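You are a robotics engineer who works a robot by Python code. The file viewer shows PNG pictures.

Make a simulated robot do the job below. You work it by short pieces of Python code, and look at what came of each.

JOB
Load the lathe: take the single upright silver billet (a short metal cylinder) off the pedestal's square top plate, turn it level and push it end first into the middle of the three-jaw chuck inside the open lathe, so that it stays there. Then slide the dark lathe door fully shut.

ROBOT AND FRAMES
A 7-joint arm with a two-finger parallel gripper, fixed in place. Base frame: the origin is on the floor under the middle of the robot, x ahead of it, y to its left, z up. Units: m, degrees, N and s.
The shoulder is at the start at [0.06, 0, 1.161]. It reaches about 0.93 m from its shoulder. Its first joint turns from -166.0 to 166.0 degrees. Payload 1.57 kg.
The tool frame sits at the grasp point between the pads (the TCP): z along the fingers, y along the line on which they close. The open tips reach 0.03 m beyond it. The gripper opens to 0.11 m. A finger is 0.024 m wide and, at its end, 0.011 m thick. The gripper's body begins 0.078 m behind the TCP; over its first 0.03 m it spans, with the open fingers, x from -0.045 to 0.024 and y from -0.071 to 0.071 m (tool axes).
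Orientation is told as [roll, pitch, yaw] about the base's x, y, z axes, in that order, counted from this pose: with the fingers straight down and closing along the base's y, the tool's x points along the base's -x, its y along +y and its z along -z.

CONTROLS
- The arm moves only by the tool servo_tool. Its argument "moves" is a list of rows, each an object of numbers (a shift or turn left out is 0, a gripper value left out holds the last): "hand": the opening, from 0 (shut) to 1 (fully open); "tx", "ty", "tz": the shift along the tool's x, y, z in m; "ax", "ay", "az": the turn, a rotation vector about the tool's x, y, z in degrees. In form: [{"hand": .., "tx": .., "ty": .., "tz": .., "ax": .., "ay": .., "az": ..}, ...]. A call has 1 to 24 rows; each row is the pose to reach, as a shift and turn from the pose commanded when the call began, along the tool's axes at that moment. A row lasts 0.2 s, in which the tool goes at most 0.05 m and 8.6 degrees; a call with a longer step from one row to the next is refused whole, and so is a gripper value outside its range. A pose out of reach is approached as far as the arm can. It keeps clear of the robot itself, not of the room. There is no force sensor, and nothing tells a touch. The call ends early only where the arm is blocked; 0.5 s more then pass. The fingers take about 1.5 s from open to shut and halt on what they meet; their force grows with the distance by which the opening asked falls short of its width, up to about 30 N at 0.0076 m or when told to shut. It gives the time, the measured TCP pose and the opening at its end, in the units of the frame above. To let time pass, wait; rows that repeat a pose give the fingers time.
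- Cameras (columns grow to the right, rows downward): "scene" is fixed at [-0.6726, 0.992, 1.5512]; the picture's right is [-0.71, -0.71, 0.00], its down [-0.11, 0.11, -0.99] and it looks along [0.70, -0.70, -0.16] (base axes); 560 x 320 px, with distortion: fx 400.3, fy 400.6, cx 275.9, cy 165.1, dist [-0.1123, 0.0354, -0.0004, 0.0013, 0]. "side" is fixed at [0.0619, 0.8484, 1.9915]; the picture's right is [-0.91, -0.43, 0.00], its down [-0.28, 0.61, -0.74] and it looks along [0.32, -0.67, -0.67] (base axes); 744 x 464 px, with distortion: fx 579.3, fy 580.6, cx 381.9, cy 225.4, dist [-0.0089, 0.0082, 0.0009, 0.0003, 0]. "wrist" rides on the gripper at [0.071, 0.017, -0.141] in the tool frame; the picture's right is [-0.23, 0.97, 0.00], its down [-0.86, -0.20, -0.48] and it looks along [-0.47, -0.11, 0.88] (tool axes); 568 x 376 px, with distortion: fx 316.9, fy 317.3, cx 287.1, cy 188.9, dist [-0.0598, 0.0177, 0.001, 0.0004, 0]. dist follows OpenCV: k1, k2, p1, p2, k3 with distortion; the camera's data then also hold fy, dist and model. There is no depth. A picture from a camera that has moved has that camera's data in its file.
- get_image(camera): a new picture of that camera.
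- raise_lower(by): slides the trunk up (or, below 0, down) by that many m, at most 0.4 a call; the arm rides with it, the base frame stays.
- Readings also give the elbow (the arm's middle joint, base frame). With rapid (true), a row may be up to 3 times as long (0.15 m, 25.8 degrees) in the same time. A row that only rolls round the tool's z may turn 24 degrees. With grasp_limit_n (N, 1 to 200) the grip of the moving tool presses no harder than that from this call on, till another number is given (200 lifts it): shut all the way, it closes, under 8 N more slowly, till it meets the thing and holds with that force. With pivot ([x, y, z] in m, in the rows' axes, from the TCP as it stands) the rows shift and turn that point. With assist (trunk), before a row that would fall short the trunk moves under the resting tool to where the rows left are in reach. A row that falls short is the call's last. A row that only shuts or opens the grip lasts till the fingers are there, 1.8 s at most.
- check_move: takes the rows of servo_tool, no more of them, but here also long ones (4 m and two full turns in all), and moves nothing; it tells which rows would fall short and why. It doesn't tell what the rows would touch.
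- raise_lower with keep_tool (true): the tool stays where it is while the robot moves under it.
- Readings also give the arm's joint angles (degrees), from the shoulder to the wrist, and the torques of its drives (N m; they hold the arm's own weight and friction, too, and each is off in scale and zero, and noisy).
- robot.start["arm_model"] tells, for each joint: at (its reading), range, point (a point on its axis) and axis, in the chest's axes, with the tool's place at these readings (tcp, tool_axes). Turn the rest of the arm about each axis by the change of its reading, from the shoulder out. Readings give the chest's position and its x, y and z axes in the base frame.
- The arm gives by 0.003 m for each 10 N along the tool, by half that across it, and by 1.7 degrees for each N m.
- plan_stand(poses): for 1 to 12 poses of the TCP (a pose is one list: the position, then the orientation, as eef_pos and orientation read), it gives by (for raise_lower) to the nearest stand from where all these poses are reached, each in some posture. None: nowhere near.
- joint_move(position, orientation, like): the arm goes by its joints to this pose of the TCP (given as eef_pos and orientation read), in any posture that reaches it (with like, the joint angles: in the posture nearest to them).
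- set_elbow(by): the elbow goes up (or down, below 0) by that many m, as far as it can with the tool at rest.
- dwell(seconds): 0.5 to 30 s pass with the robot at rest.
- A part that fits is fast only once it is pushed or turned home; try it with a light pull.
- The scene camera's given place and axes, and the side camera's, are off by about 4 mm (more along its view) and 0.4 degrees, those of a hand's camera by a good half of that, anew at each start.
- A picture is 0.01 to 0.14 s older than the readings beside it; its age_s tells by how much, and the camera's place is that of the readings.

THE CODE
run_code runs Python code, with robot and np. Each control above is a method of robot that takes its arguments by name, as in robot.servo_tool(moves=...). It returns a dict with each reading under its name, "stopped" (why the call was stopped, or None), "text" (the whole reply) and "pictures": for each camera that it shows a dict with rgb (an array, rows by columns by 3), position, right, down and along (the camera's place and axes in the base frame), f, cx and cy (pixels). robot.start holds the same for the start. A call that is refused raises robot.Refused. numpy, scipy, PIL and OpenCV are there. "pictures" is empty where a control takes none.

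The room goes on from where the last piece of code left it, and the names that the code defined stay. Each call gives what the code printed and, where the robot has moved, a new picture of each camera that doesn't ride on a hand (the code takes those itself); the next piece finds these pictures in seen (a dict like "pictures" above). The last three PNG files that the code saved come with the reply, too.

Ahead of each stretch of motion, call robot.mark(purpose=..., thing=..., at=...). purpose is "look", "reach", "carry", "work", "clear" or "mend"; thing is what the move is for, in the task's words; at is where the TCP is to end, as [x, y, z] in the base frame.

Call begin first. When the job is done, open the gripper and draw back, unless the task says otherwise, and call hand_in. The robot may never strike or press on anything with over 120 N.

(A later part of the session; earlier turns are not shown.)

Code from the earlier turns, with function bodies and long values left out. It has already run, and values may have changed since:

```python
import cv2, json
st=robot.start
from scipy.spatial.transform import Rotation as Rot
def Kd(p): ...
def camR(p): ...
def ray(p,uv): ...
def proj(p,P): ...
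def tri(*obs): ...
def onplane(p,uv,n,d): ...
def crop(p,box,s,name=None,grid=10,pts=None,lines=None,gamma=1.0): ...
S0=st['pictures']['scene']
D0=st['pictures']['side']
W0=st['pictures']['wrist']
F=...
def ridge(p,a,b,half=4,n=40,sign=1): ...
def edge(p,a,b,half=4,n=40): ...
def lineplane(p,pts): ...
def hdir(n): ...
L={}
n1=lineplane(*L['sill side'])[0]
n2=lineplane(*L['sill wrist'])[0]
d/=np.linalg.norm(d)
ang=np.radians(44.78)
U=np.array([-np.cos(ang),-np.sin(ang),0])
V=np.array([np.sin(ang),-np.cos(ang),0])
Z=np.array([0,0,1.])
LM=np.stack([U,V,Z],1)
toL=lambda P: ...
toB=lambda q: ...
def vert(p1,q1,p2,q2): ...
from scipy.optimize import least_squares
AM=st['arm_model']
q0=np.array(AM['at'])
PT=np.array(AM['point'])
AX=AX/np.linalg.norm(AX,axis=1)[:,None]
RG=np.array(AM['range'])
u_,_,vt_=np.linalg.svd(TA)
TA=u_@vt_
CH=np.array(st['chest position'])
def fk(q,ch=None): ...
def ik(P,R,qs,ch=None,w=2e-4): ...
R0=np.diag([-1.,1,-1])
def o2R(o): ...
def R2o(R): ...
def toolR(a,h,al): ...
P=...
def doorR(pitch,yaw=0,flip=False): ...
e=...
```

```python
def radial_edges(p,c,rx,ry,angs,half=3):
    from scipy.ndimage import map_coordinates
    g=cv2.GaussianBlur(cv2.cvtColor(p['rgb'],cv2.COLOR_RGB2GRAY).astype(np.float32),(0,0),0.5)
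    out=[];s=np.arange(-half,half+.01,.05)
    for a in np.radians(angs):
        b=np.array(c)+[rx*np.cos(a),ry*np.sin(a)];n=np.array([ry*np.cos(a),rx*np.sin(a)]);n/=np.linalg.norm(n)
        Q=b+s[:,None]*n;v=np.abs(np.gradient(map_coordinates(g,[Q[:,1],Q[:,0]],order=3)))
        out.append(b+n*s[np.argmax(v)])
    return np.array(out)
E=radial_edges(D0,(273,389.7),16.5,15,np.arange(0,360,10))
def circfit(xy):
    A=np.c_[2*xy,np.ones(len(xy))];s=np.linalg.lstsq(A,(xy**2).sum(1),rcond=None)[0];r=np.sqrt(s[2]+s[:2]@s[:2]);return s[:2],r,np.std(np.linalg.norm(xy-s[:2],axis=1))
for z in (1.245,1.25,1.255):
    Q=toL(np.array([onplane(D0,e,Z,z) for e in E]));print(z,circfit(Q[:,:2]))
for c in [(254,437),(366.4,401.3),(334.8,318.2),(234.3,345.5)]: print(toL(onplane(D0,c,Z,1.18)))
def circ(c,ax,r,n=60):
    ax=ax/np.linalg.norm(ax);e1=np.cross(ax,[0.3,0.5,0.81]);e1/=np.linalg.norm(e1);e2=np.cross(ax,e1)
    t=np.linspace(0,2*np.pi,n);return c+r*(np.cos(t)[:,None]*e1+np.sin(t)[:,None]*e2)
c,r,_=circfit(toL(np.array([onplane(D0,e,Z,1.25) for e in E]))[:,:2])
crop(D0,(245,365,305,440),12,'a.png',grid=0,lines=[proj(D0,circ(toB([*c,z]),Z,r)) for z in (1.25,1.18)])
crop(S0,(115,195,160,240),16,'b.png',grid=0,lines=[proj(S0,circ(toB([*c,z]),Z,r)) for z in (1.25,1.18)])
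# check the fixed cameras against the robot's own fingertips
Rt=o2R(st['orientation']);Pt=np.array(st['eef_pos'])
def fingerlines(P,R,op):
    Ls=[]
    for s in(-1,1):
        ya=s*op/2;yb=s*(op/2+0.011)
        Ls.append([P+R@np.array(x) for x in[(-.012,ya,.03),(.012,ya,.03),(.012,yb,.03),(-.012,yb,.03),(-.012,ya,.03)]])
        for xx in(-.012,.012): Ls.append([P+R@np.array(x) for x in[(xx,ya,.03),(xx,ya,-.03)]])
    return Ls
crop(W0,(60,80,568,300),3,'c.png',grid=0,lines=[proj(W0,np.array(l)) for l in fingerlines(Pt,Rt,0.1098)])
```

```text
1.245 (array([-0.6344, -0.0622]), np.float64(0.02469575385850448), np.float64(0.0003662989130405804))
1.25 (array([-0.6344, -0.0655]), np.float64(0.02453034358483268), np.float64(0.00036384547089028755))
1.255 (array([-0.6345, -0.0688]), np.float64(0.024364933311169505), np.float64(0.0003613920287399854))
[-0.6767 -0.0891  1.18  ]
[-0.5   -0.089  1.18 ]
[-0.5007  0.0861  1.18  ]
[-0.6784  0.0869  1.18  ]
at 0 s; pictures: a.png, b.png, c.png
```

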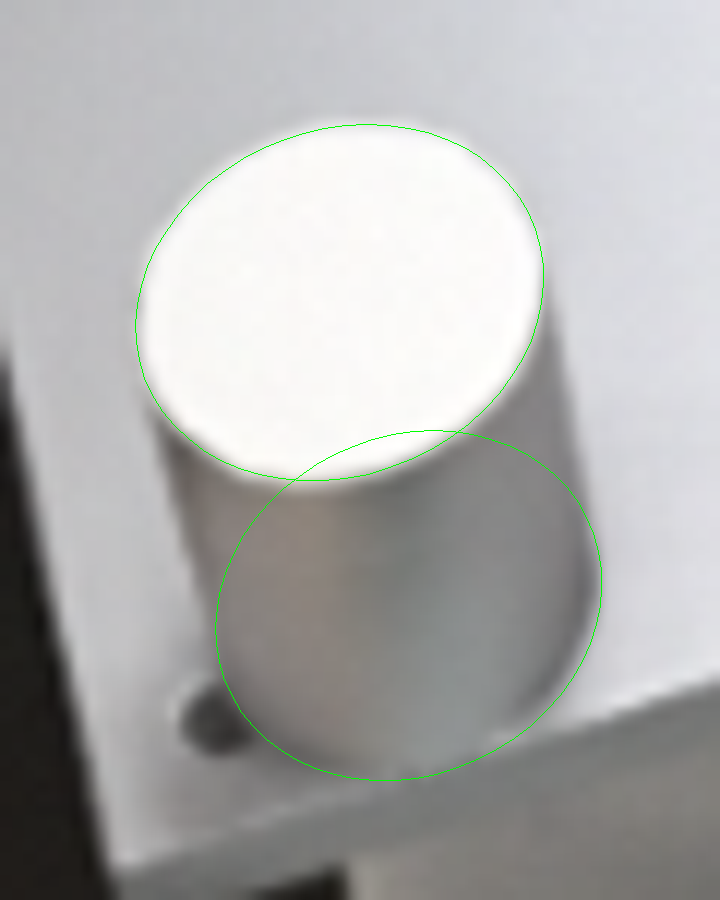

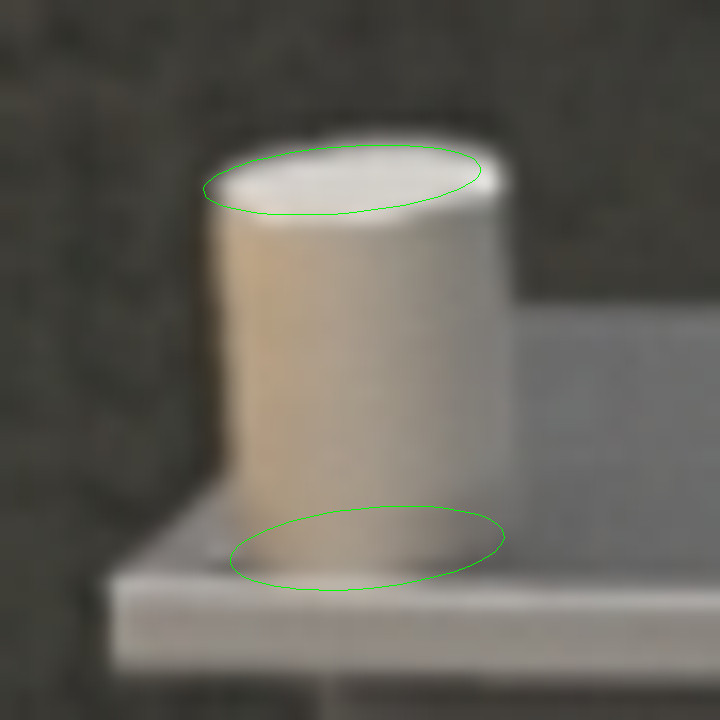

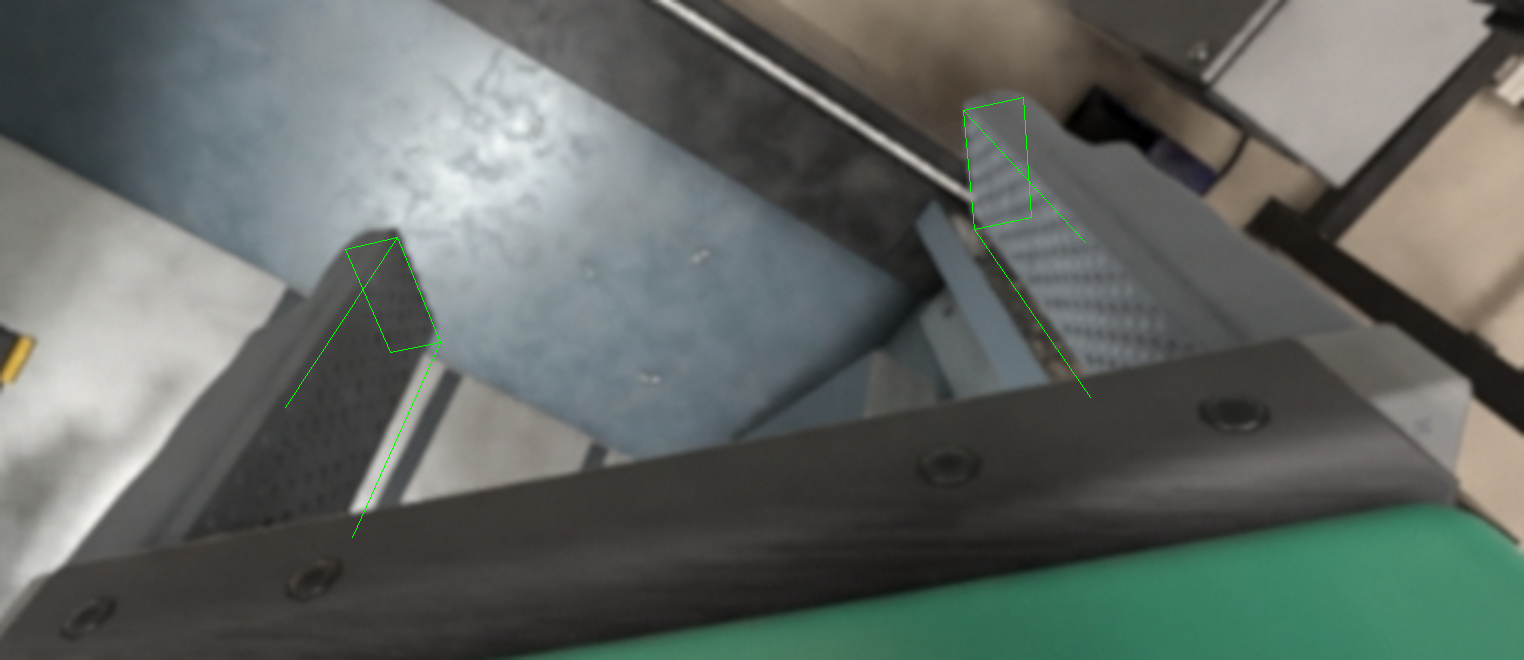

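```python
hz=lambda az:np.array([np.cos(np.radians(az)),np.sin(np.radians(az)),0])
for al in (30,40,50,60):
    for az in (45,35,25,15,0,-15):
        q=np.array([-55,30,0,60,30,70,-150.])
        q,e,ea=ik(toB([-0.634,-0.066,1.26]),toolR(-Z,hz(az),al),q);print(al,az,q.round(0),round(e,4),round(ea,2))
```

```text
30 45 [ -57.   20.  -13.   87.    6.   56. -172.] 0.0009 3.62
30 35 [ -62.   22.  -13.   86.   21.   56. -172.] 0.0019 2.67
30 25 [ -67.   25.  -13.   81.   35.   57. -172.] 0.0027 2.37
30 15 [ -70.   29.  -13.   76.   48.   58. -172.] 0.0041 2.94
30 0 [ -73.   36.  -13.   67.   65.   59. -172.] 0.0087 5.28
30 -15 [ -75.   43.  -13.   57.   79.   58. -172.] 0.0164 8.99
40 45 [ -59.   14.  -13.   99.    9.   40. -172.] 0.0017 3.75
40 35 [ -66.   16.  -13.   96.   25.   42. -172.] 0.0012 1.36
40 25 [ -71.   21.  -12.   89.   40.   44. -172.] 0.0003 0.23
40 15 [ -74.   27.  -13.   82.   53.   47. -172.] 0.0008 0.51
40 0 [ -77.   36.  -13.   69.   70.   48. -172.] 0.0053 3.11
40 -15 [ -78.   45.  -13.   58.   84.   48. -172.] 0.0139 7.55
50 45 [ -62.    9.  -13.  109.   14.   25. -172.] 0.0021 2.94
50 35 [ -69.    3.    8.   93.   29.   28. -172.] 0.0 0.0
50 25 [ -74.    8.    7.   88.   42.   31. -169.] 0.0 0.0
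50 15 [ -77.   16.    5.   80.   55.   34. -168.] 0.0 0.0
50 0 [ -81.   38.  -13.   71.   75.   39. -172.] 0.0009 0.51
50 -15 [ -81.   45.  -13.   62.   84.   39. -170.] 0.0106 7.08
60 45 [ -64.    7.  -13.  117.   17.   10. -172.] 0.0012 1.29
60 35 [ -71.   -1.   11.  100.   32.   14. -168.] 0.0 0.0
60 25 [ -77.    5.   10.   94.   45.   17. -165.] 0.0 0.0
60 15 [ -80.   13.    8.   86.   58.   22. -163.] 0.0 0.0
60 0 [ -83.   30.    3.   69.   77.   28. -167.] 0.0 0.0
60 -15 [ -83.   44.  -13.   68.   84.   30. -165.] 0.01 7.49
at 0 s; pictures: none, as the robot has not moved
```

```python
# chuck model: angle th measured from +z toward -v (front); jaw k at th0+120k ; side s=+1 toward increasing th
def cpt(m,k,r,s,hh):
    th=np.radians(m['th']+120*k)
    er=np.cos(th)*Z-np.sin(th)*V; et=-np.sin(th)*Z-np.cos(th)*V
    return toB([m['u'],m['v'],m['z']])+er*r+et*s*m['w']/2+U*hh
keys=['u','v','z','th','w','r0','r1','r2','h1','h2']
m0=dict(u=-0.435,v=0.71,z=1.1,th=-5,w=0.03,r0=0.026,r1=0.065,r2=0.095,h1=0.043,h2=0.028)
O=[(D0,0,'r2',-1,0,(287,124.5)),(D0,0,'r2',-1,'h2',(297,122.7)),(D0,0,'r2',1,'h2',(300.3,129.3)),(D0,0,'r2',1,0,(290.3,130.8)),
(D0,0,'r1',-1,'h1',(305.3,131.3)),(D0,0,'r1',1,'h1',(308.3,137.7)),(D0,0,'r1',1,0,(292.5,140)),(D0,0,'r0',1,'h1',(308.6,150)),
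(D0,1,'r0',-1,0,(298.3,162.5)),(D0,1,'r1',-1,'h1',(314.2,175.7)),(D0,1,'r2',-1,'h2',(311.3,187.2)),(D0,1,'r2',-1,0,(301.7,189)),(D0,1,'r2',1,'h2',(310.7,191.3)),(D0,1,'r1',1,'h1',(314,180.3)),
(S0,0,'r1',1,'h1',(242.7,183.2)),(S0,0,'r1',1,0,(233.3,183.2)),(S0,0,'r0',1,'h1',(242.7,190.3)),(S0,0,'r2',1,'h2',(239.3,177.3)),(S0,1,'r2',-1,0,(232,208.2)),(S0,1,'r2',1,'h2',(238.2,212.3)),(S0,1,'r1',1,'h1',(242,207.8)),(S0,1,'r1',-1,'h1',(242,203.6))]
def res(x):
    m=dict(zip(keys,x));out=[]
    for p,k,r,s,hh,uv in O:
        out+=list(proj(p,cpt(m,k,m[r],s,m[hh] if hh else 0))[0]-uv-(x[-2:] if p is S0 else 0))
    return np.r_[out,x[-2:]*0.5]
s=least_squares(res,[m0[k] for k in keys]+[0,0]);M=dict(zip(keys,s.x));print({k:round(v,4) for k,v in M.items()},s.x[-2:],res(s.x).round(1))
def chucklines(m,R=0.105):
    Ls=[]
    for k in range(3):
        for s in(-1,1):
            Ls.append(np.array([cpt(m,k,r,s,h) for r,h in[(m['r0'],0),(m['r0'],m['h1']),(m['r1'],m['h1']),(m['r1'],m['h2']),(m['r2'],m['h2']),(m['r2'],0),(m['r0'],0)]]))
        for r,h in[(m['r0'],m['h1']),(m['r1'],m['h1']),(m['r2'],m['h2'])]:
            Ls.append(np.array([cpt(m,k,r,s,h) for s in(-1,1)]))
    Ls.append(circ(toB([m['u'],m['v'],m['z']]),U,R))
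    return Ls
crop(S0,(200,160,260,230),14,'a.png',grid=0,lines=[proj(S0,l) for l in chucklines(M)])
crop(D0,(270,110,330,210),10,'b.png',grid=0,lines=[proj(D0,l) for l in chucklines(M)])
for al in (42,45,48):
    for az in (30,25,20,15):
        q=np.array([-72,10,5,88,42,35,-165.])
        q,e,ea=ik(toB([-0.634,-0.066,1.26])-0.012*hz(az),toolR(-Z,hz(az),al),q)
        q2,e2,ea2=ik(toB([-0.634,-0.066,1.32])-0.03*hz(az),toolR(-Z,hz(az),al),q)
        print(al,az,q.round(0),round(e,4),round(ea,2),q2.round(0),round(e2,4),round(ea2,2))
```

```text
{'u': np.float64(-0.4384), 'v': np.float64(0.7193), 'z': np.float64(1.0882), 'th': np.float64(2.1089), 'w': np.float64(0.031), 'r0': np.float64(0.0256), 'r1': np.float64(0.0672), 'r2': np.float64(0.0967), 'h1': np.float64(0.0413), 'h2': np.float64(0.0239)} [-1.312   0.7896] [ 1.2 -0.2  0.3 -0.1 -0.1 -0.1  0.7  0.1 -0.5 -0.4 -0.6 -0.3 -0.4  0.4
  0.3  0.4 -2.6  1.7  0.8 -0.4  0.1 -0.3  0.8 -0.1 -0.  -0.2  0.2 -0.6
 -0.3 -0.3  0.5 -0.3 -0.2  1.  -0.7 -0.4  0.5 -0.1 -0.1  0.2  0.2  0.1
 -0.2 -0.1 -0.7  0.4]
42 30 [ -70.    9.    2.   89.   35.   41. -172.] 0.0 0.0 [ -71.   12.  -13.   94.   35.   45. -172.] 0.0045 4.13
42 25 [ -73.   11.    3.   85.   41.   42. -171.] 0.0 0.0 [ -74.   15.  -13.   91.   43.   45. -172.] 0.0053 4.15
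42 20 [ -75.   15.    2.   81.   48.   43. -171.] 0.0 0.0 [ -76.   18.  -13.   87.   50.   45. -172.] 0.0062 4.41
42 15 [ -76.   19.    1.   77.   55.   44. -172.] 0.0 0.0 [ -78.   21.  -13.   84.   56.   46. -172.] 0.0075 4.92
45 30 [ -71.    7.    4.   90.   35.   36. -171.] 0.0 0.0 [ -72.   11.  -13.   96.   37.   41. -172.] 0.004 3.49
45 25 [ -74.   10.    4.   87.   42.   38. -170.] 0.0 0.0 [ -75.   14.  -13.   93.   45.   41. -172.] 0.0045 3.4
45 20 [ -76.   13.    3.   83.   49.   39. -170.] 0.0 0.0 [ -77.   17.  -13.   89.   52.   42. -172.] 0.0052 3.59
45 15 [ -77.   18.    2.   79.   55.   41. -170.] 0.0 0.0 [ -79.   21.  -13.   85.   58.   42. -172.] 0.0063 4.08
48 30 [ -72.    5.    5.   92.   36.   32. -170.] 0.0 0.0 [ -74.   10.  -13.   98.   39.   37. -172.] 0.0033 2.76
48 25 [ -74.    8.    5.   89.   43.   34. -169.] 0.0 0.0 [ -76.   13.  -13.   95.   46.   38. -172.] 0.0035 2.57
48 20 [ -77.   12.    4.   86.   49.   35. -168.] 0.0 0.0 [ -79.   17.  -13.   91.   53.   38. -172.] 0.004 2.71
48 15 [ -78.   16.    3.   81.   56.   37. -168.] 0.0 0.0 [ -81.   21.  -13.   86.   60.   39. -172.] 0.005 3.18
at 0 s; pictures: a.png, b.png
```

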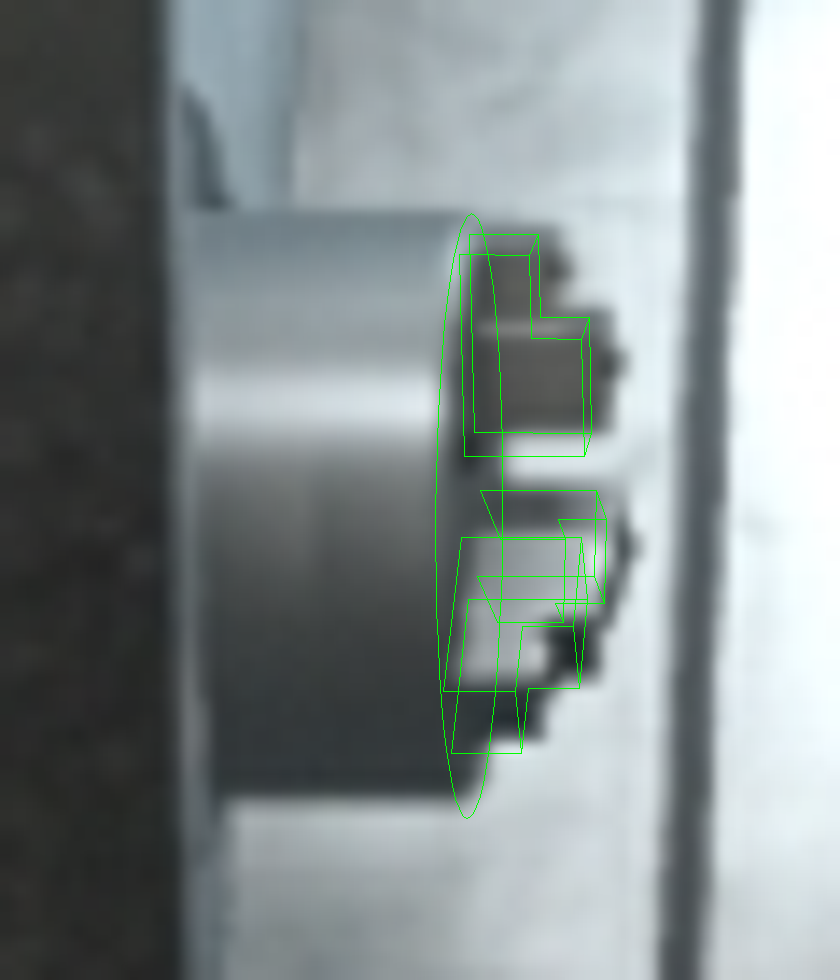

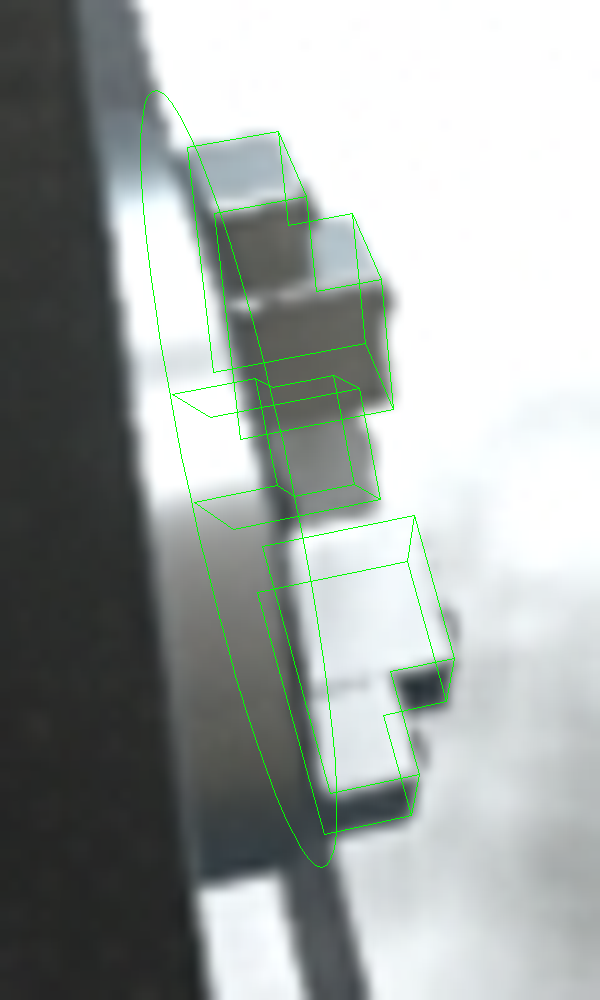

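```python
from scipy.spatial.transform import Slerp
AL=45;AZ=20
Hh=hz(AZ);Rg=toolR(-Z,Hh,AL)
Bt=toB([-0.6337,-0.0655,1.2495])
def graspP(Bt): return Bt-0.0127*Hh+Z*(0.0297-0.024)
Pg=graspP(Bt);Ppre=Pg-0.085*Hh+0.03*Z
qg,e,ea=ik(Pg,Rg,np.array([-76,13,3,83,49,39,-168.]));print(qg.round(1),e,ea)
qp,e,ea=ik(Ppre,Rg,qg+[0,-10,0,10,0,0,3]);print(qp.round(1),e,ea)
qs=np.array(st['joint angles'])
path=[]
for t in np.linspace(0,1,13)[1:]:
    p,r,pts=fk(qs+t*(qp-qs));path.append((p,r))
    print(round(t,2),toL(p).round(3),'tip',toL(p+r@[0,0,.03]).round(3),'cam',toL(p+r@[.1,0,-.14]).round(2))
path[-1]=(Ppre,Rg)
def rows_for(path,P0,Rr,hand=None):
    rows=[]
    for i,(p,r) in enumerate(path):
        t=Rr.T@(p-P0);a=np.degrees(Rot.from_matrix(Rr.T@r).as_rotvec())
        d=dict(tx=float(t[0]),ty=float(t[1]),tz=float(t[2]),ax=float(a[0]),ay=float(a[1]),az=float(a[2]))
        if hand is not None:
            hv=hand[i] if hasattr(hand,'__len__') else hand
            if hv is not None:d['hand']=float(hv)
        rows.append(d)
    return rows
Ri=toolR(-U,V,AL)
Pin=toB([-0.436+0.07+0.0057,0.72-0.0127,1.088])
Rs=Slerp([0,1],Rot.from_matrix([Rg,Ri]))
path2=path+[(Pg,Rg),(Pg+0.012*Z,Rg),(toB([-0.52,0.1,1.29]),Rs(0.25).as_matrix()),(toB([-0.38,0.3,1.22]),Rs(0.6).as_matrix()),(toB([-0.28,0.58,1.1]),Ri),(Pin+0.06*U,Ri),(Pin,Ri)]
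r=robot.check_move(moves=rows_for(path2,Pt,Rt));print(r['text'])
print(R2o(Rg),Ppre)
```

```text
[ -75.5   12.8    3.6   84.1   48.1   38.5 -168.9] 1.7629794500087988e-07 9.985049162057751e-05
[ -86.6    5.7    1.8   90.6   59.8   41.3 -170.1] 2.1277508536990636e-06 0.0012651245144572065
0.08 [-0.233  0.383  1.38 ] tip [-0.234  0.384  1.35 ] cam [-0.14  0.33  1.51]
0.17 [-0.295  0.369  1.367] tip [-0.298  0.371  1.337] cam [-0.18  0.34  1.49]
0.25 [-0.354  0.345  1.354] tip [-0.358  0.348  1.324] cam [-0.24  0.34  1.48]
0.33 [-0.408  0.312  1.341] tip [-0.413  0.316  1.312] cam [-0.29  0.33  1.46]
0.42 [-0.454  0.272  1.329] tip [-0.461  0.277  1.3  ] cam [-0.34  0.31  1.45]
0.5 [-0.493  0.225  1.317] tip [-0.502  0.231  1.289] cam [-0.4   0.28  1.45]
0.58 [-0.524  0.174  1.307] tip [-0.534  0.181  1.28 ] cam [-0.44  0.24  1.45]
0.67 [-0.546  0.119  1.298] tip [-0.557  0.127  1.272] cam [-0.48  0.18  1.45]
0.75 [-0.559  0.063  1.291] tip [-0.572  0.071  1.266] cam [-0.51  0.12  1.45]
0.83 [-0.563  0.005  1.287] tip [-0.577  0.014  1.262] cam [-0.53  0.04  1.45]
0.92 [-0.558 -0.051  1.284] tip [-0.575 -0.042  1.261] cam [-0.53 -0.04  1.45]
1.0 [-0.545 -0.106  1.285] tip [-0.564 -0.098  1.264] cam [-0.52 -0.12  1.45]
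would fall short: row 11, 15 (row 11: joint 5 at its end (1 is at the shoulder); short by 0.051 m and 302.0 degrees; another posture of the arm reaches the last pose; with assist the robot looks for a place from which the rows are in reach)
[   0.   45. -160.] [0.3119 0.4594 1.2852]
at 0 s; pictures: scene, side
```

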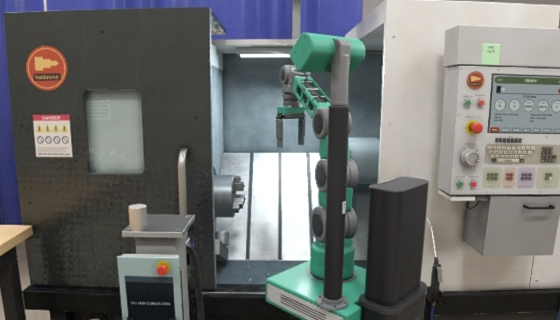

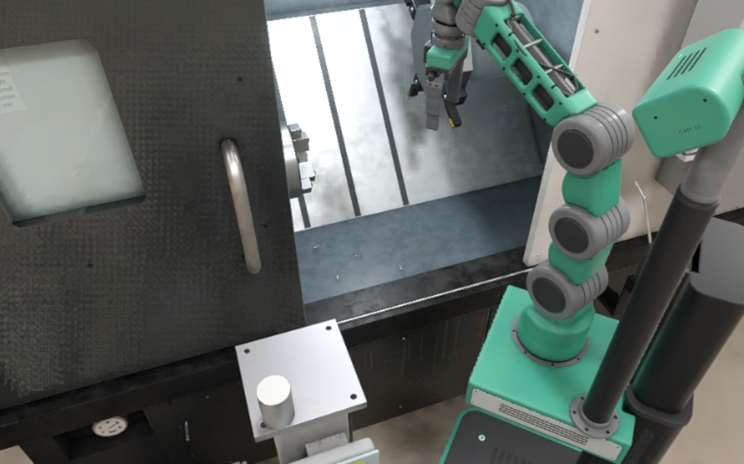

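```python
def rows_for(path,P0,Rr,hand=None):
    rows=[];prev=np.zeros(3)
    for i,(p,r) in enumerate(path):
        t=Rr.T@(p-P0);a=np.degrees(Rot.from_matrix(Rr.T@r).as_rotvec())
        n=np.linalg.norm(a)
        if n>90:
            b=a*(n-360)/n
            if np.linalg.norm(b-prev)<np.linalg.norm(a-prev):a=b
        prev=a
        d=dict(tx=float(t[0]),ty=float(t[1]),tz=float(t[2]),ax=float(a[0]),ay=float(a[1]),az=float(a[2]))
        if hand is not None:
            hv=hand[i] if hasattr(hand,'__len__') else hand
            if hv is not None:d['hand']=float(hv)
        rows.append(d)
    return rows
Ppre=Pg-0.05*Hh+0.06*Z
Rpre=toolR(-Z,hz(22),AL)@Rot.from_rotvec([0,0,np.radians(8)]).as_matrix()
qp,e,ea=ik(Ppre,Rpre,qg+[0,-5,0,5,0,0,3]);print(qp.round(1),e,ea)
path=[]
for t in np.linspace(0,1,13)[1:]:
    p,r,pts=fk(qs+t*(qp-qs));path.append((p,r))
    print(round(t,2),toL(p).round(3),'tips',toL(p+r@[0,0.06,.03]).round(3),toL(p+r@[0,-0.06,.03]).round(3))
path[-1]=(Ppre,Rpre)
path2=path+[(Pg+0.02*Z-0.02*Hh,Rg),(Pg,Rg),(Pg+0.012*Z,Rg),(toB([-0.52,0.1,1.29]),Rs(0.25).as_matrix()),(toB([-0.38,0.3,1.22]),Rs(0.6).as_matrix()),(toB([-0.28,0.58,1.1]),Ri),(Pin+0.06*U,Ri),(Pin,Ri)]
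r=robot.check_move(moves=rows_for(path2,Pt,Rt));print(r['text'])
print(R2o(Rpre),Ppre)
```

```text
[ -81.7    9.2   -0.1   83.3   57.6   43.7 -169.1] 2.1682345388605664e-06 0.0013023873003865393
0.08 [-0.231  0.385  1.383] tips [-0.261  0.334  1.352] [-0.204  0.439  1.354]
0.17 [-0.292  0.374  1.372] tips [-0.308  0.318  1.339] [-0.282  0.435  1.346]
0.25 [-0.351  0.354  1.363] tips [-0.353  0.298  1.325] [-0.359  0.417  1.341]
0.33 [-0.406  0.324  1.353] tips [-0.393  0.273  1.312] [-0.431  0.384  1.337]
0.42 [-0.455  0.287  1.344] tips [-0.43   0.245  1.299] [-0.495  0.34   1.333]
0.5 [-0.497  0.243  1.336] tips [-0.463  0.214  1.287] [-0.55   0.285  1.33 ]
0.58 [-0.532  0.194  1.329] tips [-0.492  0.18   1.277] [-0.593  0.221  1.327]
0.67 [-0.558  0.14   1.323] tips [-0.517  0.144  1.271] [-0.625  0.151  1.323]
0.75 [-0.576  0.084  1.318] tips [-0.537  0.105  1.268] [-0.643  0.078  1.318]
0.83 [-0.585  0.025  1.315] tips [-0.553  0.063  1.27 ] [-0.649  0.004  1.312]
0.92 [-0.585 -0.034  1.314] tips [-0.564  0.018  1.277] [-0.642 -0.068  1.306]
1.0 [-0.577 -0.092  1.315] tips [-0.568 -0.031  1.288] [-0.625 -0.136  1.3  ]
every row is in reach
[  -7.9231   44.4451 -169.2413] [0.3448 0.4714 1.3152]
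at 0 s; pictures: scene, side
```

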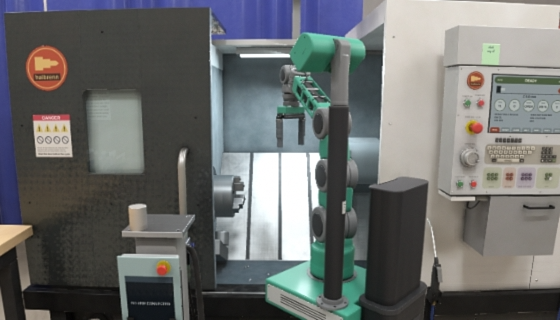

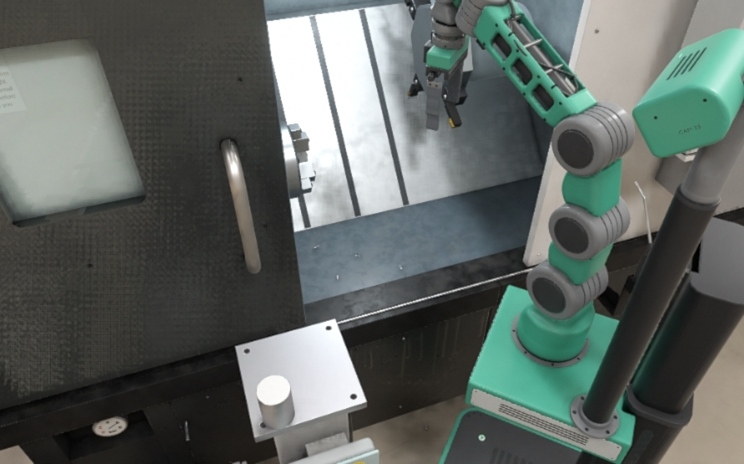

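```python
robot.mark(purpose='reach',thing='silver billet',at=[float(x) for x in Pg])
r=robot.joint_move(position=[float(x) for x in Ppre],orientation=[float(x) for x in R2o(Rpre)],like=[float(x) for x in qp])
print(r['text']);last=r
def wr():
    return robot.get_image(camera='wrist')['pictures']['wrist']
W1=wr();r1=r
crop(W1,(0,0,568,376),2,'a.png',grid=0,lines=[proj(W1,circ(Bt-Z*d,Z,0.0246)) for d in (0,0.07)])
```

```text
clock: 3.6
eef_pos: [0.3443, 0.4721, 1.3144]
orientation: [-7.9, 44.3, -169.5]
opening: 0.1098
joint angles: [-81.7, 8.2, 1.9, 82.6, 57.6, 43.8, -168.7]
joint torques: [-0.79, -19.04, -15.87, -8.81, 0.0, -0.87, -0.05]
elbow: [0.0719, 0.085, 1.4673]
trunk travel left (down, up): [-0.568, 0.022]
chest position: [0.0002, -0.0013, 1.163]
chest axes: [[1.0, 0.0, 0.0], [0.0, 1.0, -0.0001], [0.0, 0.0001, 1.0]]
at 4 s; pictures: scene, side, a.png
```

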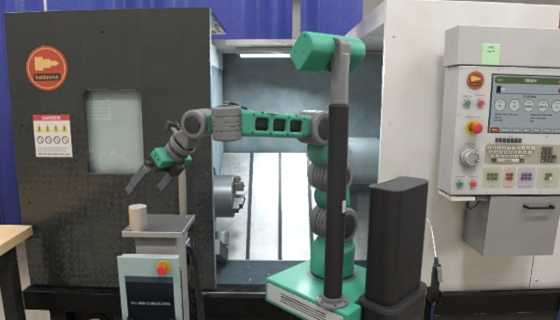

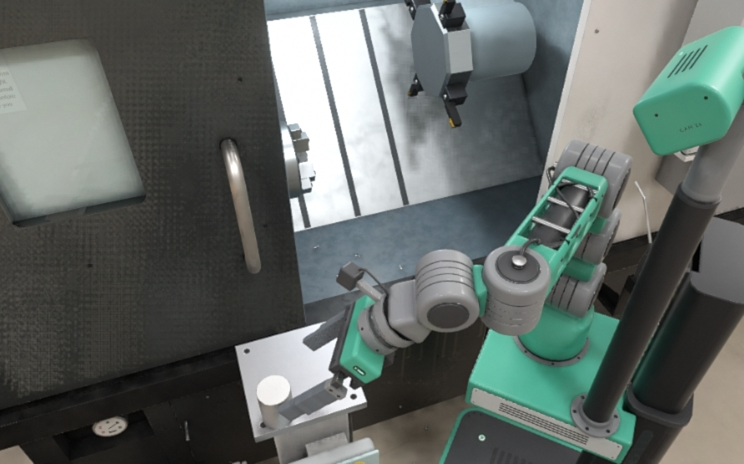

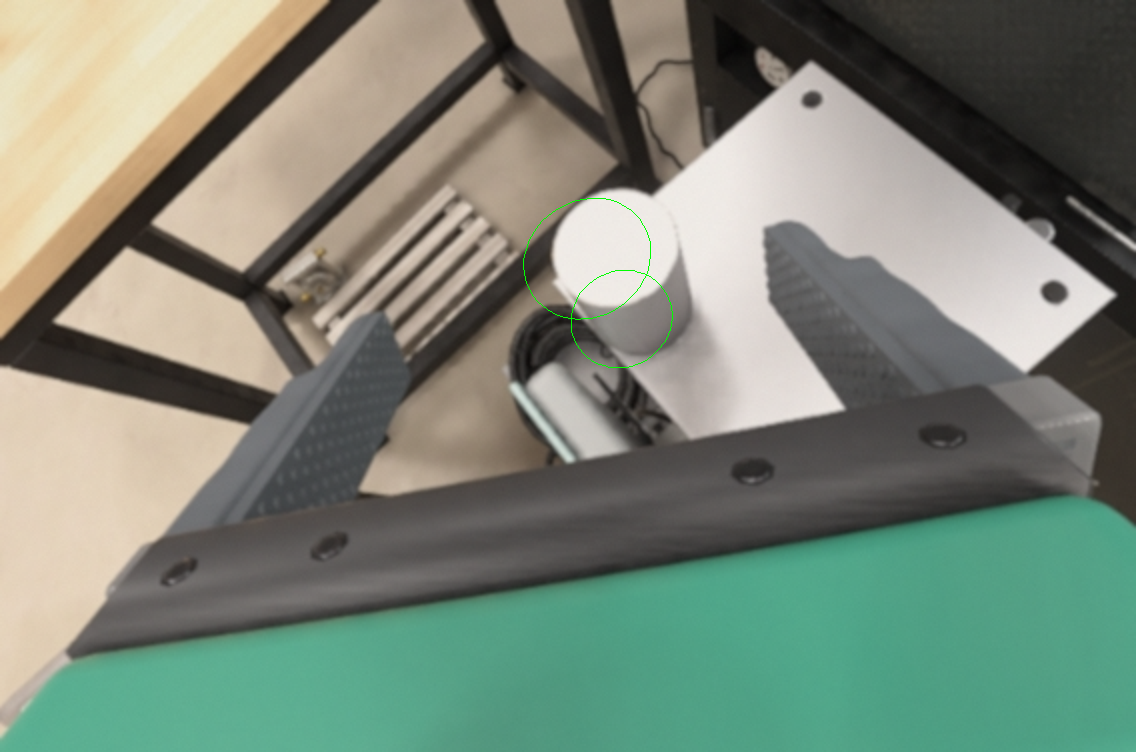

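```python
S1=seen['scene'];D1=seen['side']
crop(W1,(260,80,360,190),9,'a.png',grid=10)
crop(D1,(250,290,390,440),7,'b.png',grid=10)
crop(S1,(115,150,200,235),11,'c.png',grid=10)
def blob(p,c,r=7,dark=True):
    g=cv2.cvtColor(p['rgb'],cv2.COLOR_RGB2GRAY).astype(float)
    x0,y0=int(round(c[0]))-r,int(round(c[1]))-r
    a=g[y0:y0+2*r+1,x0:x0+2*r+1]
    if not dark:a=-a
    yy,xx=np.mgrid[0:2*r+1,0:2*r+1];m=(xx-r)**2+(yy-r)**2<=r*r
    w=np.clip((np.median(a[m])*0.6+a[m].min()*0.4)-a,0,None)*m
    return np.array([x0+(w*xx).sum()/w.sum(),y0+(w*yy).sum()/w.sum()])
hw=[blob(W1,(405.5,49),8),blob(W1,(527,145.7),10)];hd=[blob(D0,(246.3,350.5),6),blob(D0,(328,327.5),6),blob(D0,(353,396),6)]
print(hw,hd)
for a,b in zip(hw,hd):
    P,e=tri((W1,a),(D0,b));print(toL(P),e,toL(onplane(W1,a,Z,1.18)),toL(onplane(D0,b,Z,1.18)))
```

```text
[array([405.5146,  49.4606]), array([526.5072, 145.6396])] [array([246.4125, 350.6066]), array([328.0393, 327.6355]), array([353.0626, 396.1728])]
[-0.6616  0.0823  1.1659] [0.0015, 0.0015] [-0.6557  0.0758  1.18  ] [-0.6607  0.0696  1.18  ]
[-0.5151  0.089   1.1568] [0.0013, 0.0013] [-0.5164  0.0765  1.18  ] [-0.5177  0.07    1.18  ]
at 4 s; pictures: a.png, b.png, c.png
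```

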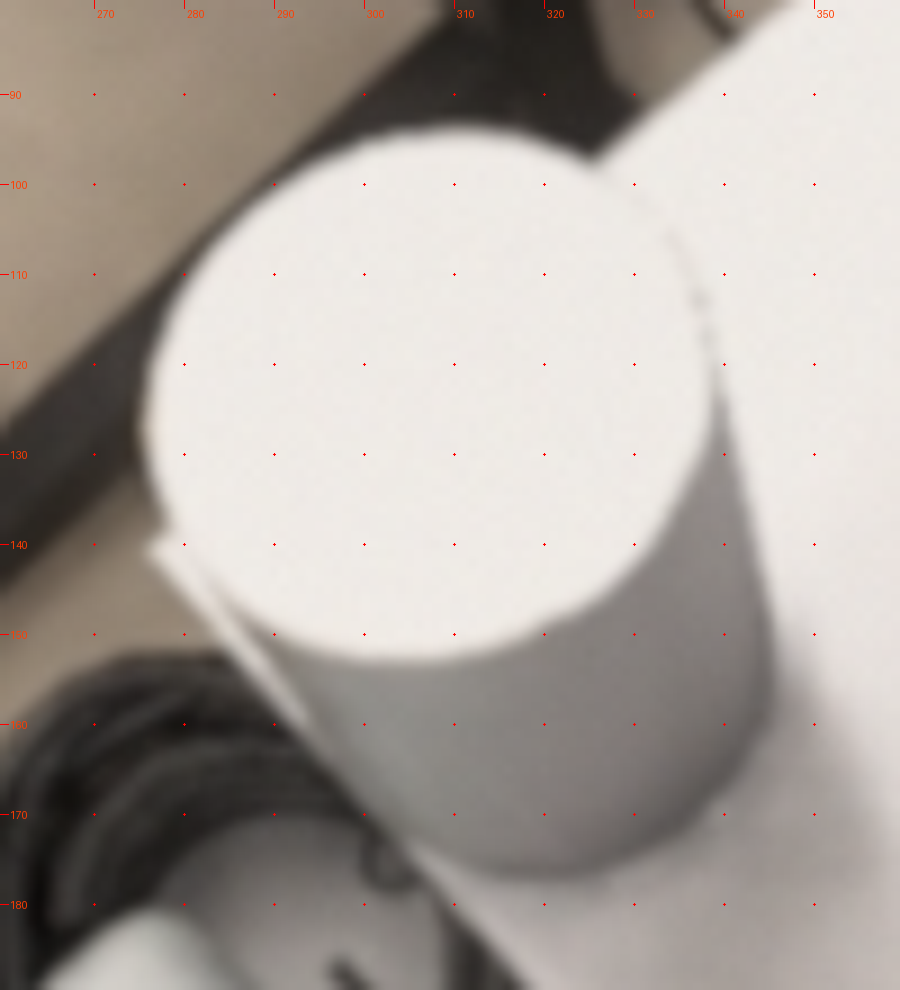

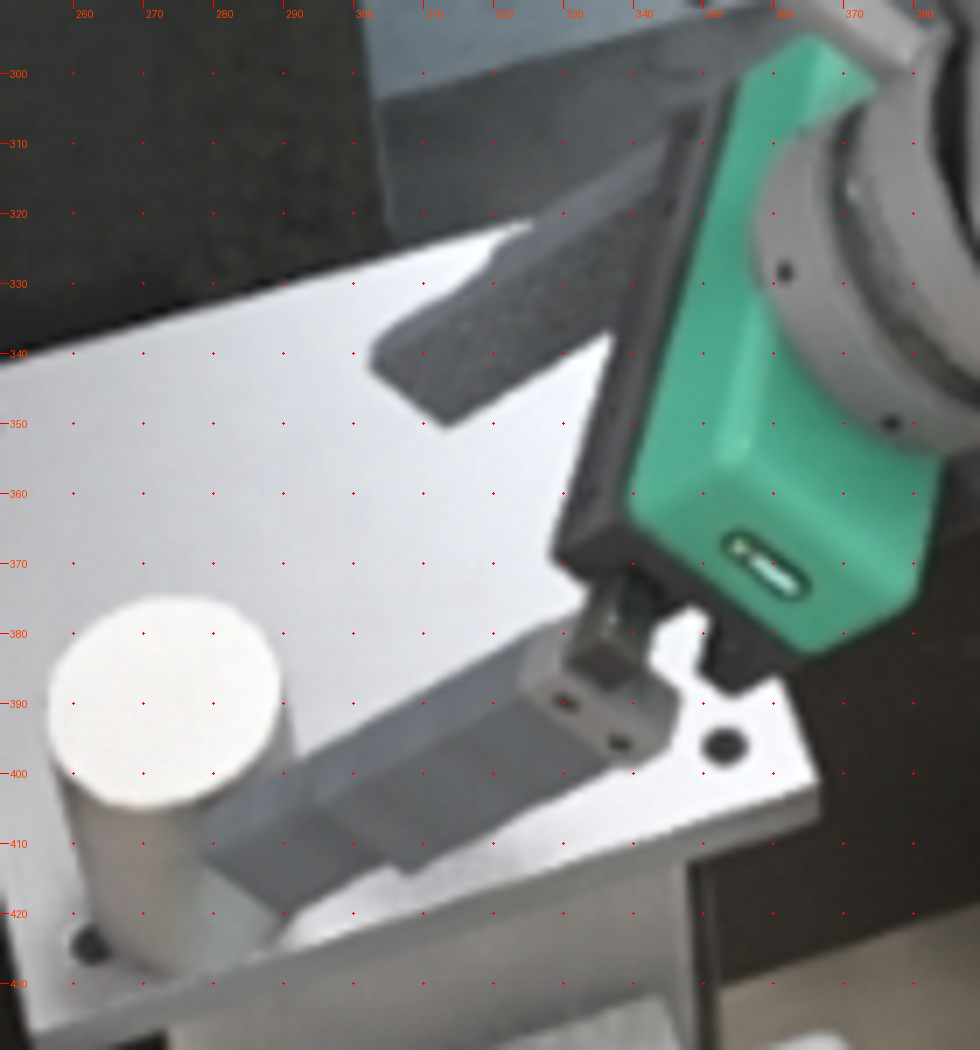

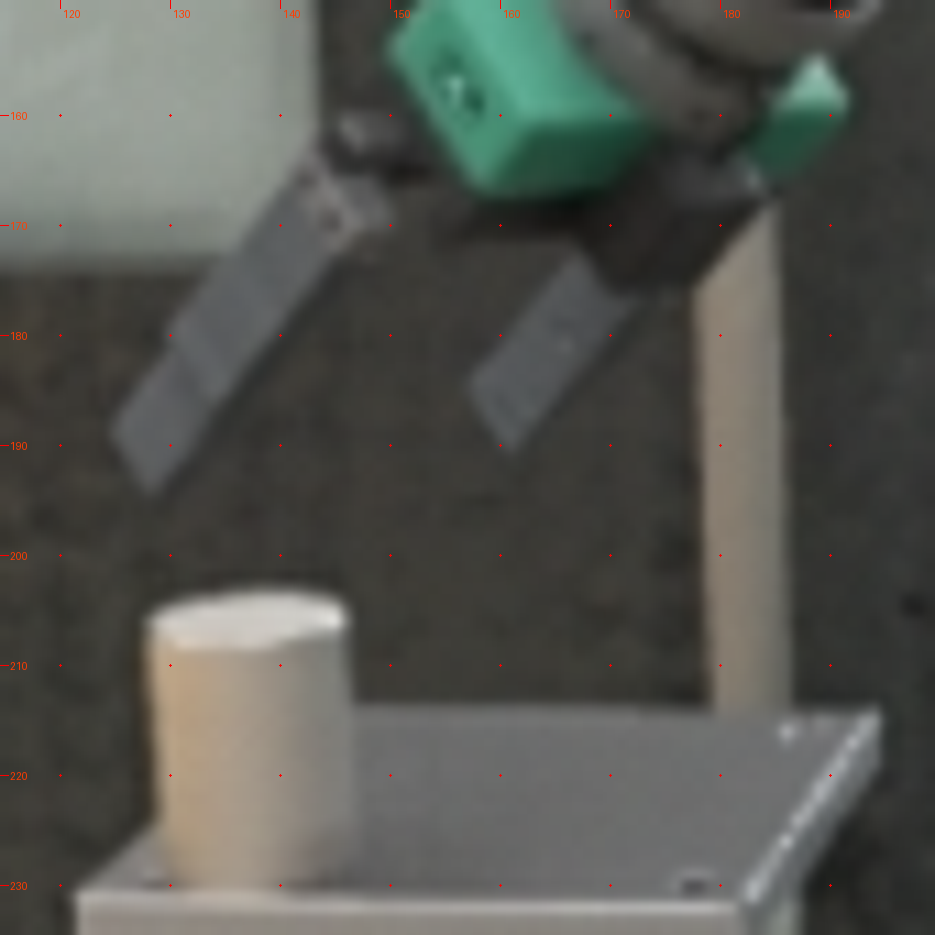

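```python
def adj(p,d):
    R=camR(p);R2=R@Rot.from_rotvec(d[3:6]).as_matrix()
    q=dict(p);q['position']=np.array(p['position'])+R@d[:3];q['right'],q['down'],q['along']=R2.T;return q
P1=np.array(r1['eef_pos']);R1=o2R(r1['orientation'])
print('cam in tool',R1.T@(W1['position']-P1),Rt.T@(W0['position']-Pt));print(R1.T@camR(W1));print(Rt.T@camR(W0))
CAMp=(R1.T@(W1['position']-P1)+Rt.T@(W0['position']-Pt))/2
Ew=radial_edges(W1,(307.3,123.3),31.7,29.5,np.r_[np.arange(0,135,8),np.arange(165,300,8)],4)
Ewb=radial_edges(W1,(320,153),25.5,24,np.arange(10,110,10),3)
Ed=E.copy()
Edb=np.array([(294.2,412.5),(293,418),(289.5,423.3),(268,426.5),(264.5,423)])
fing=[(D1,(.012,.055,.03),(302,342)),(D1,(-.012,.055,.03),(313.2,350.8)),(D1,(.012,-.066,.03),(278,412)),(D1,(-.012,-.066,.03),(289.5,421.3)),
(S1,(-.012,-.064,.03),(128.2,194.8)),(S1,(.012,-.064,.03),(124.3,188.8)),(S1,(-.012,.057,.03),(161,191)),(S1,(.012,.057,.03),(157,185)),
(W1,(.012,-.055,.03),(191.8,156.2)),(W1,(-.012,-.055,.03),(205.5,192.2)),(W1,(.012,.055,.03),(380.8,113.8)),(W1,(-.012,.055,.03),(384.2,155.5))]
fing0=[(D0,(.012,.066,.03),(425.3,128)),(D0,(-.012,.066,.03),(436.7,130))]
plate=[[('d',(254,437)),('s',(121.5,230.4)),('w',(275.6,140.3))],[('d',(366.4,401.3)),('s',(182.2,231.6))],[('d',(334.8,318.2)),('s',(194.5,214)),('w',(558,146.8))],[('d',(234.3,345.5)),('w',(405,29.7))],
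[('d',hd[0]),('w',hw[0])],[('d',hd[1]),('w',hw[1]),('s',(186,216))],[('d',hd[2]),('s',(177.5,229.9))]]
pl0=[onplane(D0,o[0][1],Z,1.18)[:2] for o in plate]
def circres(p,pts,c,ax,rad):
    out=[]
    for q in pts:
        X=onplane(p,q,ax,ax@c);out.append((np.linalg.norm(X-c)-rad)/np.linalg.norm(X-p['position'])*p['f'])
    return np.array(out)
sg=np.radians
def resB(x):
    cd,cs,cw=x[0:6],x[6:12],x[12:18];b=x[18:21];rad,zp=x[21:23];pl=x[23:].reshape(-1,2)
    C={'d':adj(D0,cd),'s':adj(S0,cs),'w':adj(W1,cw)}
    out=[cd[:3]/[.003,.003,.005],cd[3:]/sg(.3),cs[:3]/[.003,.003,.005],cs[3:]/sg(.3),cw[:3]/.002,cw[3:]/sg(.25)]
    for p,X,uv in fing:
        k='d' if p is D1 else 's' if p is S1 else 'w'
        out.append((proj(C[k],P1+R1@X)[0]-uv)/{'d':.8,'s':.6,'w':2}[k])
    for p,X,uv in fing0: out.append((proj(C['d'],Pt+Rt@X)[0]-uv)/1.5)
    for o,xy in zip(plate,pl):
        for k,uv in o: out.append((proj(C[k],[*xy,zp])[0]-uv)/.5)
    out.append(circres(C['w'],Ew,b,Z,rad)/.8);out.append(circres(C['w'],Ewb,np.r_[b[:2],zp],Z,rad)/.8)
    out.append(circres(C['d'],Ed,b,Z,rad)/.8);out.append(circres(C['d'],Edb,np.r_[b[:2],zp],Z,rad)/1)
    out.append((proj(C['s'],b)[0]-(136.9,205.7))/.4)
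    return np.concatenate(out)
x0=np.r_[np.zeros(18),Bt,0.0246,1.18,np.ravel(pl0)]
s=least_squares(resB,x0,x_scale=0.001);xb=s.x
print(xb[:18].reshape(3,6));print('billet',xb[18:21],toL(xb[18:21]),xb[21:23],'len',xb[20]-xb[22]);print(resB(xb).round(1))
print(toL(np.c_[xb[23:].reshape(-1,2),np.full(7,xb[22])]))
print(np.sqrt(np.diag(np.linalg.inv(s.jac.T@s.jac)))[18:23])
```

```text
cam in tool [ 0.072   0.0162 -0.1403] [ 0.0702  0.0159 -0.1403]
[[-0.2237 -0.8555 -0.467 ]
 [ 0.9746 -0.195  -0.1098]
 [ 0.0029 -0.4798  0.8774]]
[[-0.2289 -0.8545 -0.4663]
 [ 0.9734 -0.2012 -0.1092]
 [-0.0005 -0.479   0.8778]]
[[-0.0005 -0.0011 -0.0001  0.001   0.0018 -0.0011]
 [ 0.0006  0.002  -0.0004 -0.0059  0.0025 -0.0017]
 [ 0.      0.0027  0.0007 -0.0015  0.002  -0.0005]]
billet [0.4103 0.4847 1.2371] [-0.6326 -0.055   1.2371] [0.0251 1.1677] len 0.06941726150478611
[-0.2 -0.4 -0.   0.2  0.4 -0.2  0.2  0.7 -0.1 -1.1  0.5 -0.3  0.   1.3
  0.3 -0.3  0.5 -0.1 -0.2  0.6  0.7  1.3 -1.2 -0.2  1.5  0.4  1.1  0.9
  0.6 -0.6  0.  -0.3 -0.1 -0.7 -0.  -0.3  0.1 -0.8 -0.   0.3  0.1 -0.7
  7.8  1.5 -7.3 -1.7 -0.3 -0.4 -0.5  0.9  0.1  0.3  0.4 -0.4 -0.9  0.3
 -0.4 -0.1 -1.6  0.3  0.4  0.4  0.8  1.1  0.2 -0.7  0.4  0.2 -0.1 -0.3
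 -0.5  0.2 -0.4 -0.2  2.9 -0.9  0.3 -0.2 -0.7 -0.  -0.5  0.3  0.  -0.2
  0.1  0.5  0.5  0.4 -0.3  0.   0.  -0.2 -0.4 -0.1 -0.1  0.1 -0.7  0.1
  0.5  0.1  0.2  0.1  0.1  0.  -0.1 -0.1 -0.   0.3  0.2  0.4  0.1  0.4
  0.2  0.1  0.5  0.5  0.1 -0.4  0.  -0.3 -0.1  0.2 -0.   0.2 -0.3  0.
  0.2  0.3  0.2  0.2  0.2  0.2  0.1  0.2  0.3  0.3  0.4 -0.2 -0.2 -0.5
 -0.6 -0.9 -0.9 -0.3 -0.  -0.2 -0.1 -0.1 -0.1 -0.1 -0.   0.2 -0.1 -0.1
  0.1 -0.3 -0.2 -0.6 -0.5 -0.5 -0.2 -0.2 -0.1 -0.2 -0.3 -0.3  0.3]
[[-0.6755 -0.08    1.1677]
 [-0.4953 -0.08    1.1677]
 [-0.4966  0.0981  1.1677]
 [-0.6765  0.0972  1.1677]
 [-0.6587  0.0806  1.1677]
 [-0.5141  0.0814  1.1677]
 [-0.5126 -0.0642  1.1677]]
[0.0006 0.0005 0.0009 0.0001 0.0011]
at 4 s; pictures: none, as the robot has not moved
```

```python
fing0=[(D0,(-.012,.066,.03),(425.3,128)),(D0,(.012,.066,.03),(436.7,130))]
s=least_squares(resB,x0,x_scale=0.001,loss='soft_l1');xb=s.x
print(xb[:18].reshape(3,6));print('billet',xb[18:21],toL(xb[18:21]),xb[21:23],'len',xb[20]-xb[22]);print(resB(xb)[:50].round(1))
g=robot.get_image(camera='wrist');print(g.keys(),g['text']);print({a:b for a,b in g['pictures']['wrist'].items() if a!='rgb'});print({a:b for a,b in W1.items() if a!='rgb'})
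p,r_,_=fk(np.array(r1['joint angles']),np.array(r1['chest position']));print(p,R2o(r_),P1,r1['orientation'],Ppre,R2o(Rpre))
```

```text
[[-0.0005 -0.001  -0.0001  0.0011  0.002  -0.0004]
 [ 0.0008  0.0016  0.0008 -0.0065  0.0019 -0.0009]
 [-0.      0.0028  0.0005 -0.0009  0.0022 -0.    ]]
billet [0.4103 0.4846 1.2371] [-0.6326 -0.055   1.2371] [0.0252 1.1676] len 0.06943858578309348
[-0.2 -0.3 -0.   0.2  0.4 -0.1  0.3  0.5  0.2 -1.2  0.4 -0.2 -0.   1.4
  0.2 -0.2  0.5 -0.  -0.2  0.7  0.7  1.3 -1.2 -0.1  1.6  0.5  1.2  0.9
  0.7 -0.6  0.2 -0.3  0.1 -0.8  0.  -0.3  0.1 -0.8 -0.1  0.3  0.  -0.8
  0.2 -0.4  0.1  0.1 -0.3 -0.3 -0.3  0.9]
dict_keys(['stopped', 'text', 'taken', 'pictures']) taken
{'position': array([0.3075, 0.4294, 1.4625]), 'right': array([ 0.1124, -0.9606, -0.2542]), 'down': array([-0.9699, -0.0504, -0.2382]), 'along': array([ 0.216 ,  0.2733, -0.9374]), 'f': 316.9, 'cx': 287.1, 'cy': 188.9, 'fy': 317.3, 'dist': array([-0.0598,  0.0177,  0.001 ,  0.0004,  0.    ]), 'model': 'radial', 'age_s': 0.034}
{'position': array([0.3075, 0.4294, 1.4625]), 'right': array([ 0.1124, -0.9606, -0.2542]), 'down': array([-0.9699, -0.0504, -0.2382]), 'along': array([ 0.216 ,  0.2733, -0.9374]), 'f': 316.9, 'cx': 287.1, 'cy': 188.9, 'fy': 317.3, 'dist': array([-0.0598,  0.0177,  0.001 ,  0.0004,  0.    ]), 'model': 'radial', 'age_s': 0.034}
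[0.3446 0.4704 1.3142] [  -7.9324   44.24   -169.4608] [0.3443 0.4721 1.3144] [-7.9, 44.3, -169.5] [0.3448 0.4714 1.3152] [  -7.9231   44.4451 -169.2413]
at 4 s; pictures: none, as the robot has not moved
```

```python
from scipy.interpolate import PchipInterpolator, CubicSpline
cmd=[Ppre.copy(),Rpre.copy()]
def ease(n,ramp=0.3):
    t=(np.arange(n*20)+.5)/(n*20);v=np.clip(np.minimum(t,1-t)/ramp,0,1);v=np.sin(v*np.pi/2)
    s=np.cumsum(v)/v.sum();return s[19::20]
def mkpath(wps,n,ramp=0.3,start=None):
    st_=start or cmd
    Ps=np.array([st_[0]]+[w[0] for w in wps]);Rs_=[st_[1]]+[w[1] for w in wps]
    rv=np.array([Rot.from_matrix(st_[1].T@r).as_rotvec() for r in Rs_])
    d=np.maximum(np.linalg.norm(np.diff(Ps,axis=0),axis=1)/0.05,[np.degrees(Rot.from_matrix(a.T@b).magnitude())/8.6 for a,b in zip(Rs_[:-1],Rs_[1:])])+1e-6
    k=np.r_[0,np.cumsum(d)]/d.sum()
    fp=PchipInterpolator(k,Ps);fr=PchipInterpolator(k,rv)
    return [(fp(s),st_[1]@Rot.from_rotvec(fr(s)).as_matrix()) for s in ease(n,ramp)]
def steps(path,start=None):
    pp=[tuple(start or cmd)]+list(path)
    return np.array([[np.linalg.norm(b[0]-a[0]),np.degrees(Rot.from_matrix(a[1].T@b[1]).magnitude())] for a,b in zip(pp[:-1],pp[1:])])
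def go(path,hand=None,**kw):
    global last
    r=robot.servo_tool(moves=rows_for(path,cmd[0],cmd[1],hand),**kw);last=r
    print(r['text'])
    P=np.array(r['eef_pos']);R=o2R(r['orientation'])
    print('L',toL(P),'err L',toL(P-path[-1][0]),'rot err',np.degrees(toL(Rot.from_matrix(R@path[-1][1].T).as_rotvec())).round(2))
    if r['stopped'] is None: cmd[0],cmd[1]=np.array(path[-1][0]),np.array(path[-1][1])
    else: print('STOPPED',r['stopped'])
    return r
Bt=xb[18:21].copy();Pg=graspP(Bt)
path=mkpath([(Pg+0.03*Z-0.012*Hh,Rg),(Pg,Rg)],7);print(steps(path).max(0))
c=robot.check_move(moves=rows_for(path,*cmd));print(c['text'])
if 'every row' in c['text']:
    robot.mark(purpose='reach',thing='silver billet',at=[float(x) for x in Pg])
    r2=go(path,hand=np.linspace(0.95,0.68,7))
    W2=wr();Wc=adj(W2,xb[12:18])
    crop(W2,(0,0,568,376),2,'a.png',grid=0,lines=[proj(Wc,circ(Bt-Z*d,Z,0.025)) for d in (0,0.07)])
```

```text
[0.0171 2.4271]
every row is in reach
clock: 5.4
eef_pos: [0.3984, 0.4808, 1.2419]
orientation: [0.2, 45.0, -159.8]
opening: 0.0749
joint angles: [-74.3, 10.3, 6.4, 86.3, 45.8, 36.6, -167.0]
joint torques: [-0.69, -20.58, -17.32, -9.07, 0.25, -0.84, -0.07]
elbow: [0.0886, 0.1048, 1.4564]
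joints allow a turn about the tool's z of: [340.0, 0.0]
trunk travel left (down, up): [-0.568, 0.022]
chest position: [0.0002, -0.0014, 1.163]
chest axes: [[1.0, 0.0, 0.0], [0.0, 1.0, 0.0], [0.0, 0.0, 1.0]]
L [-0.6215 -0.0607  1.2419] err L [-0.0004 -0.0004 -0.0009] rot err [ 0.13 -0.06  0.06]
at 5 s; pictures: scene, side, a.png
```

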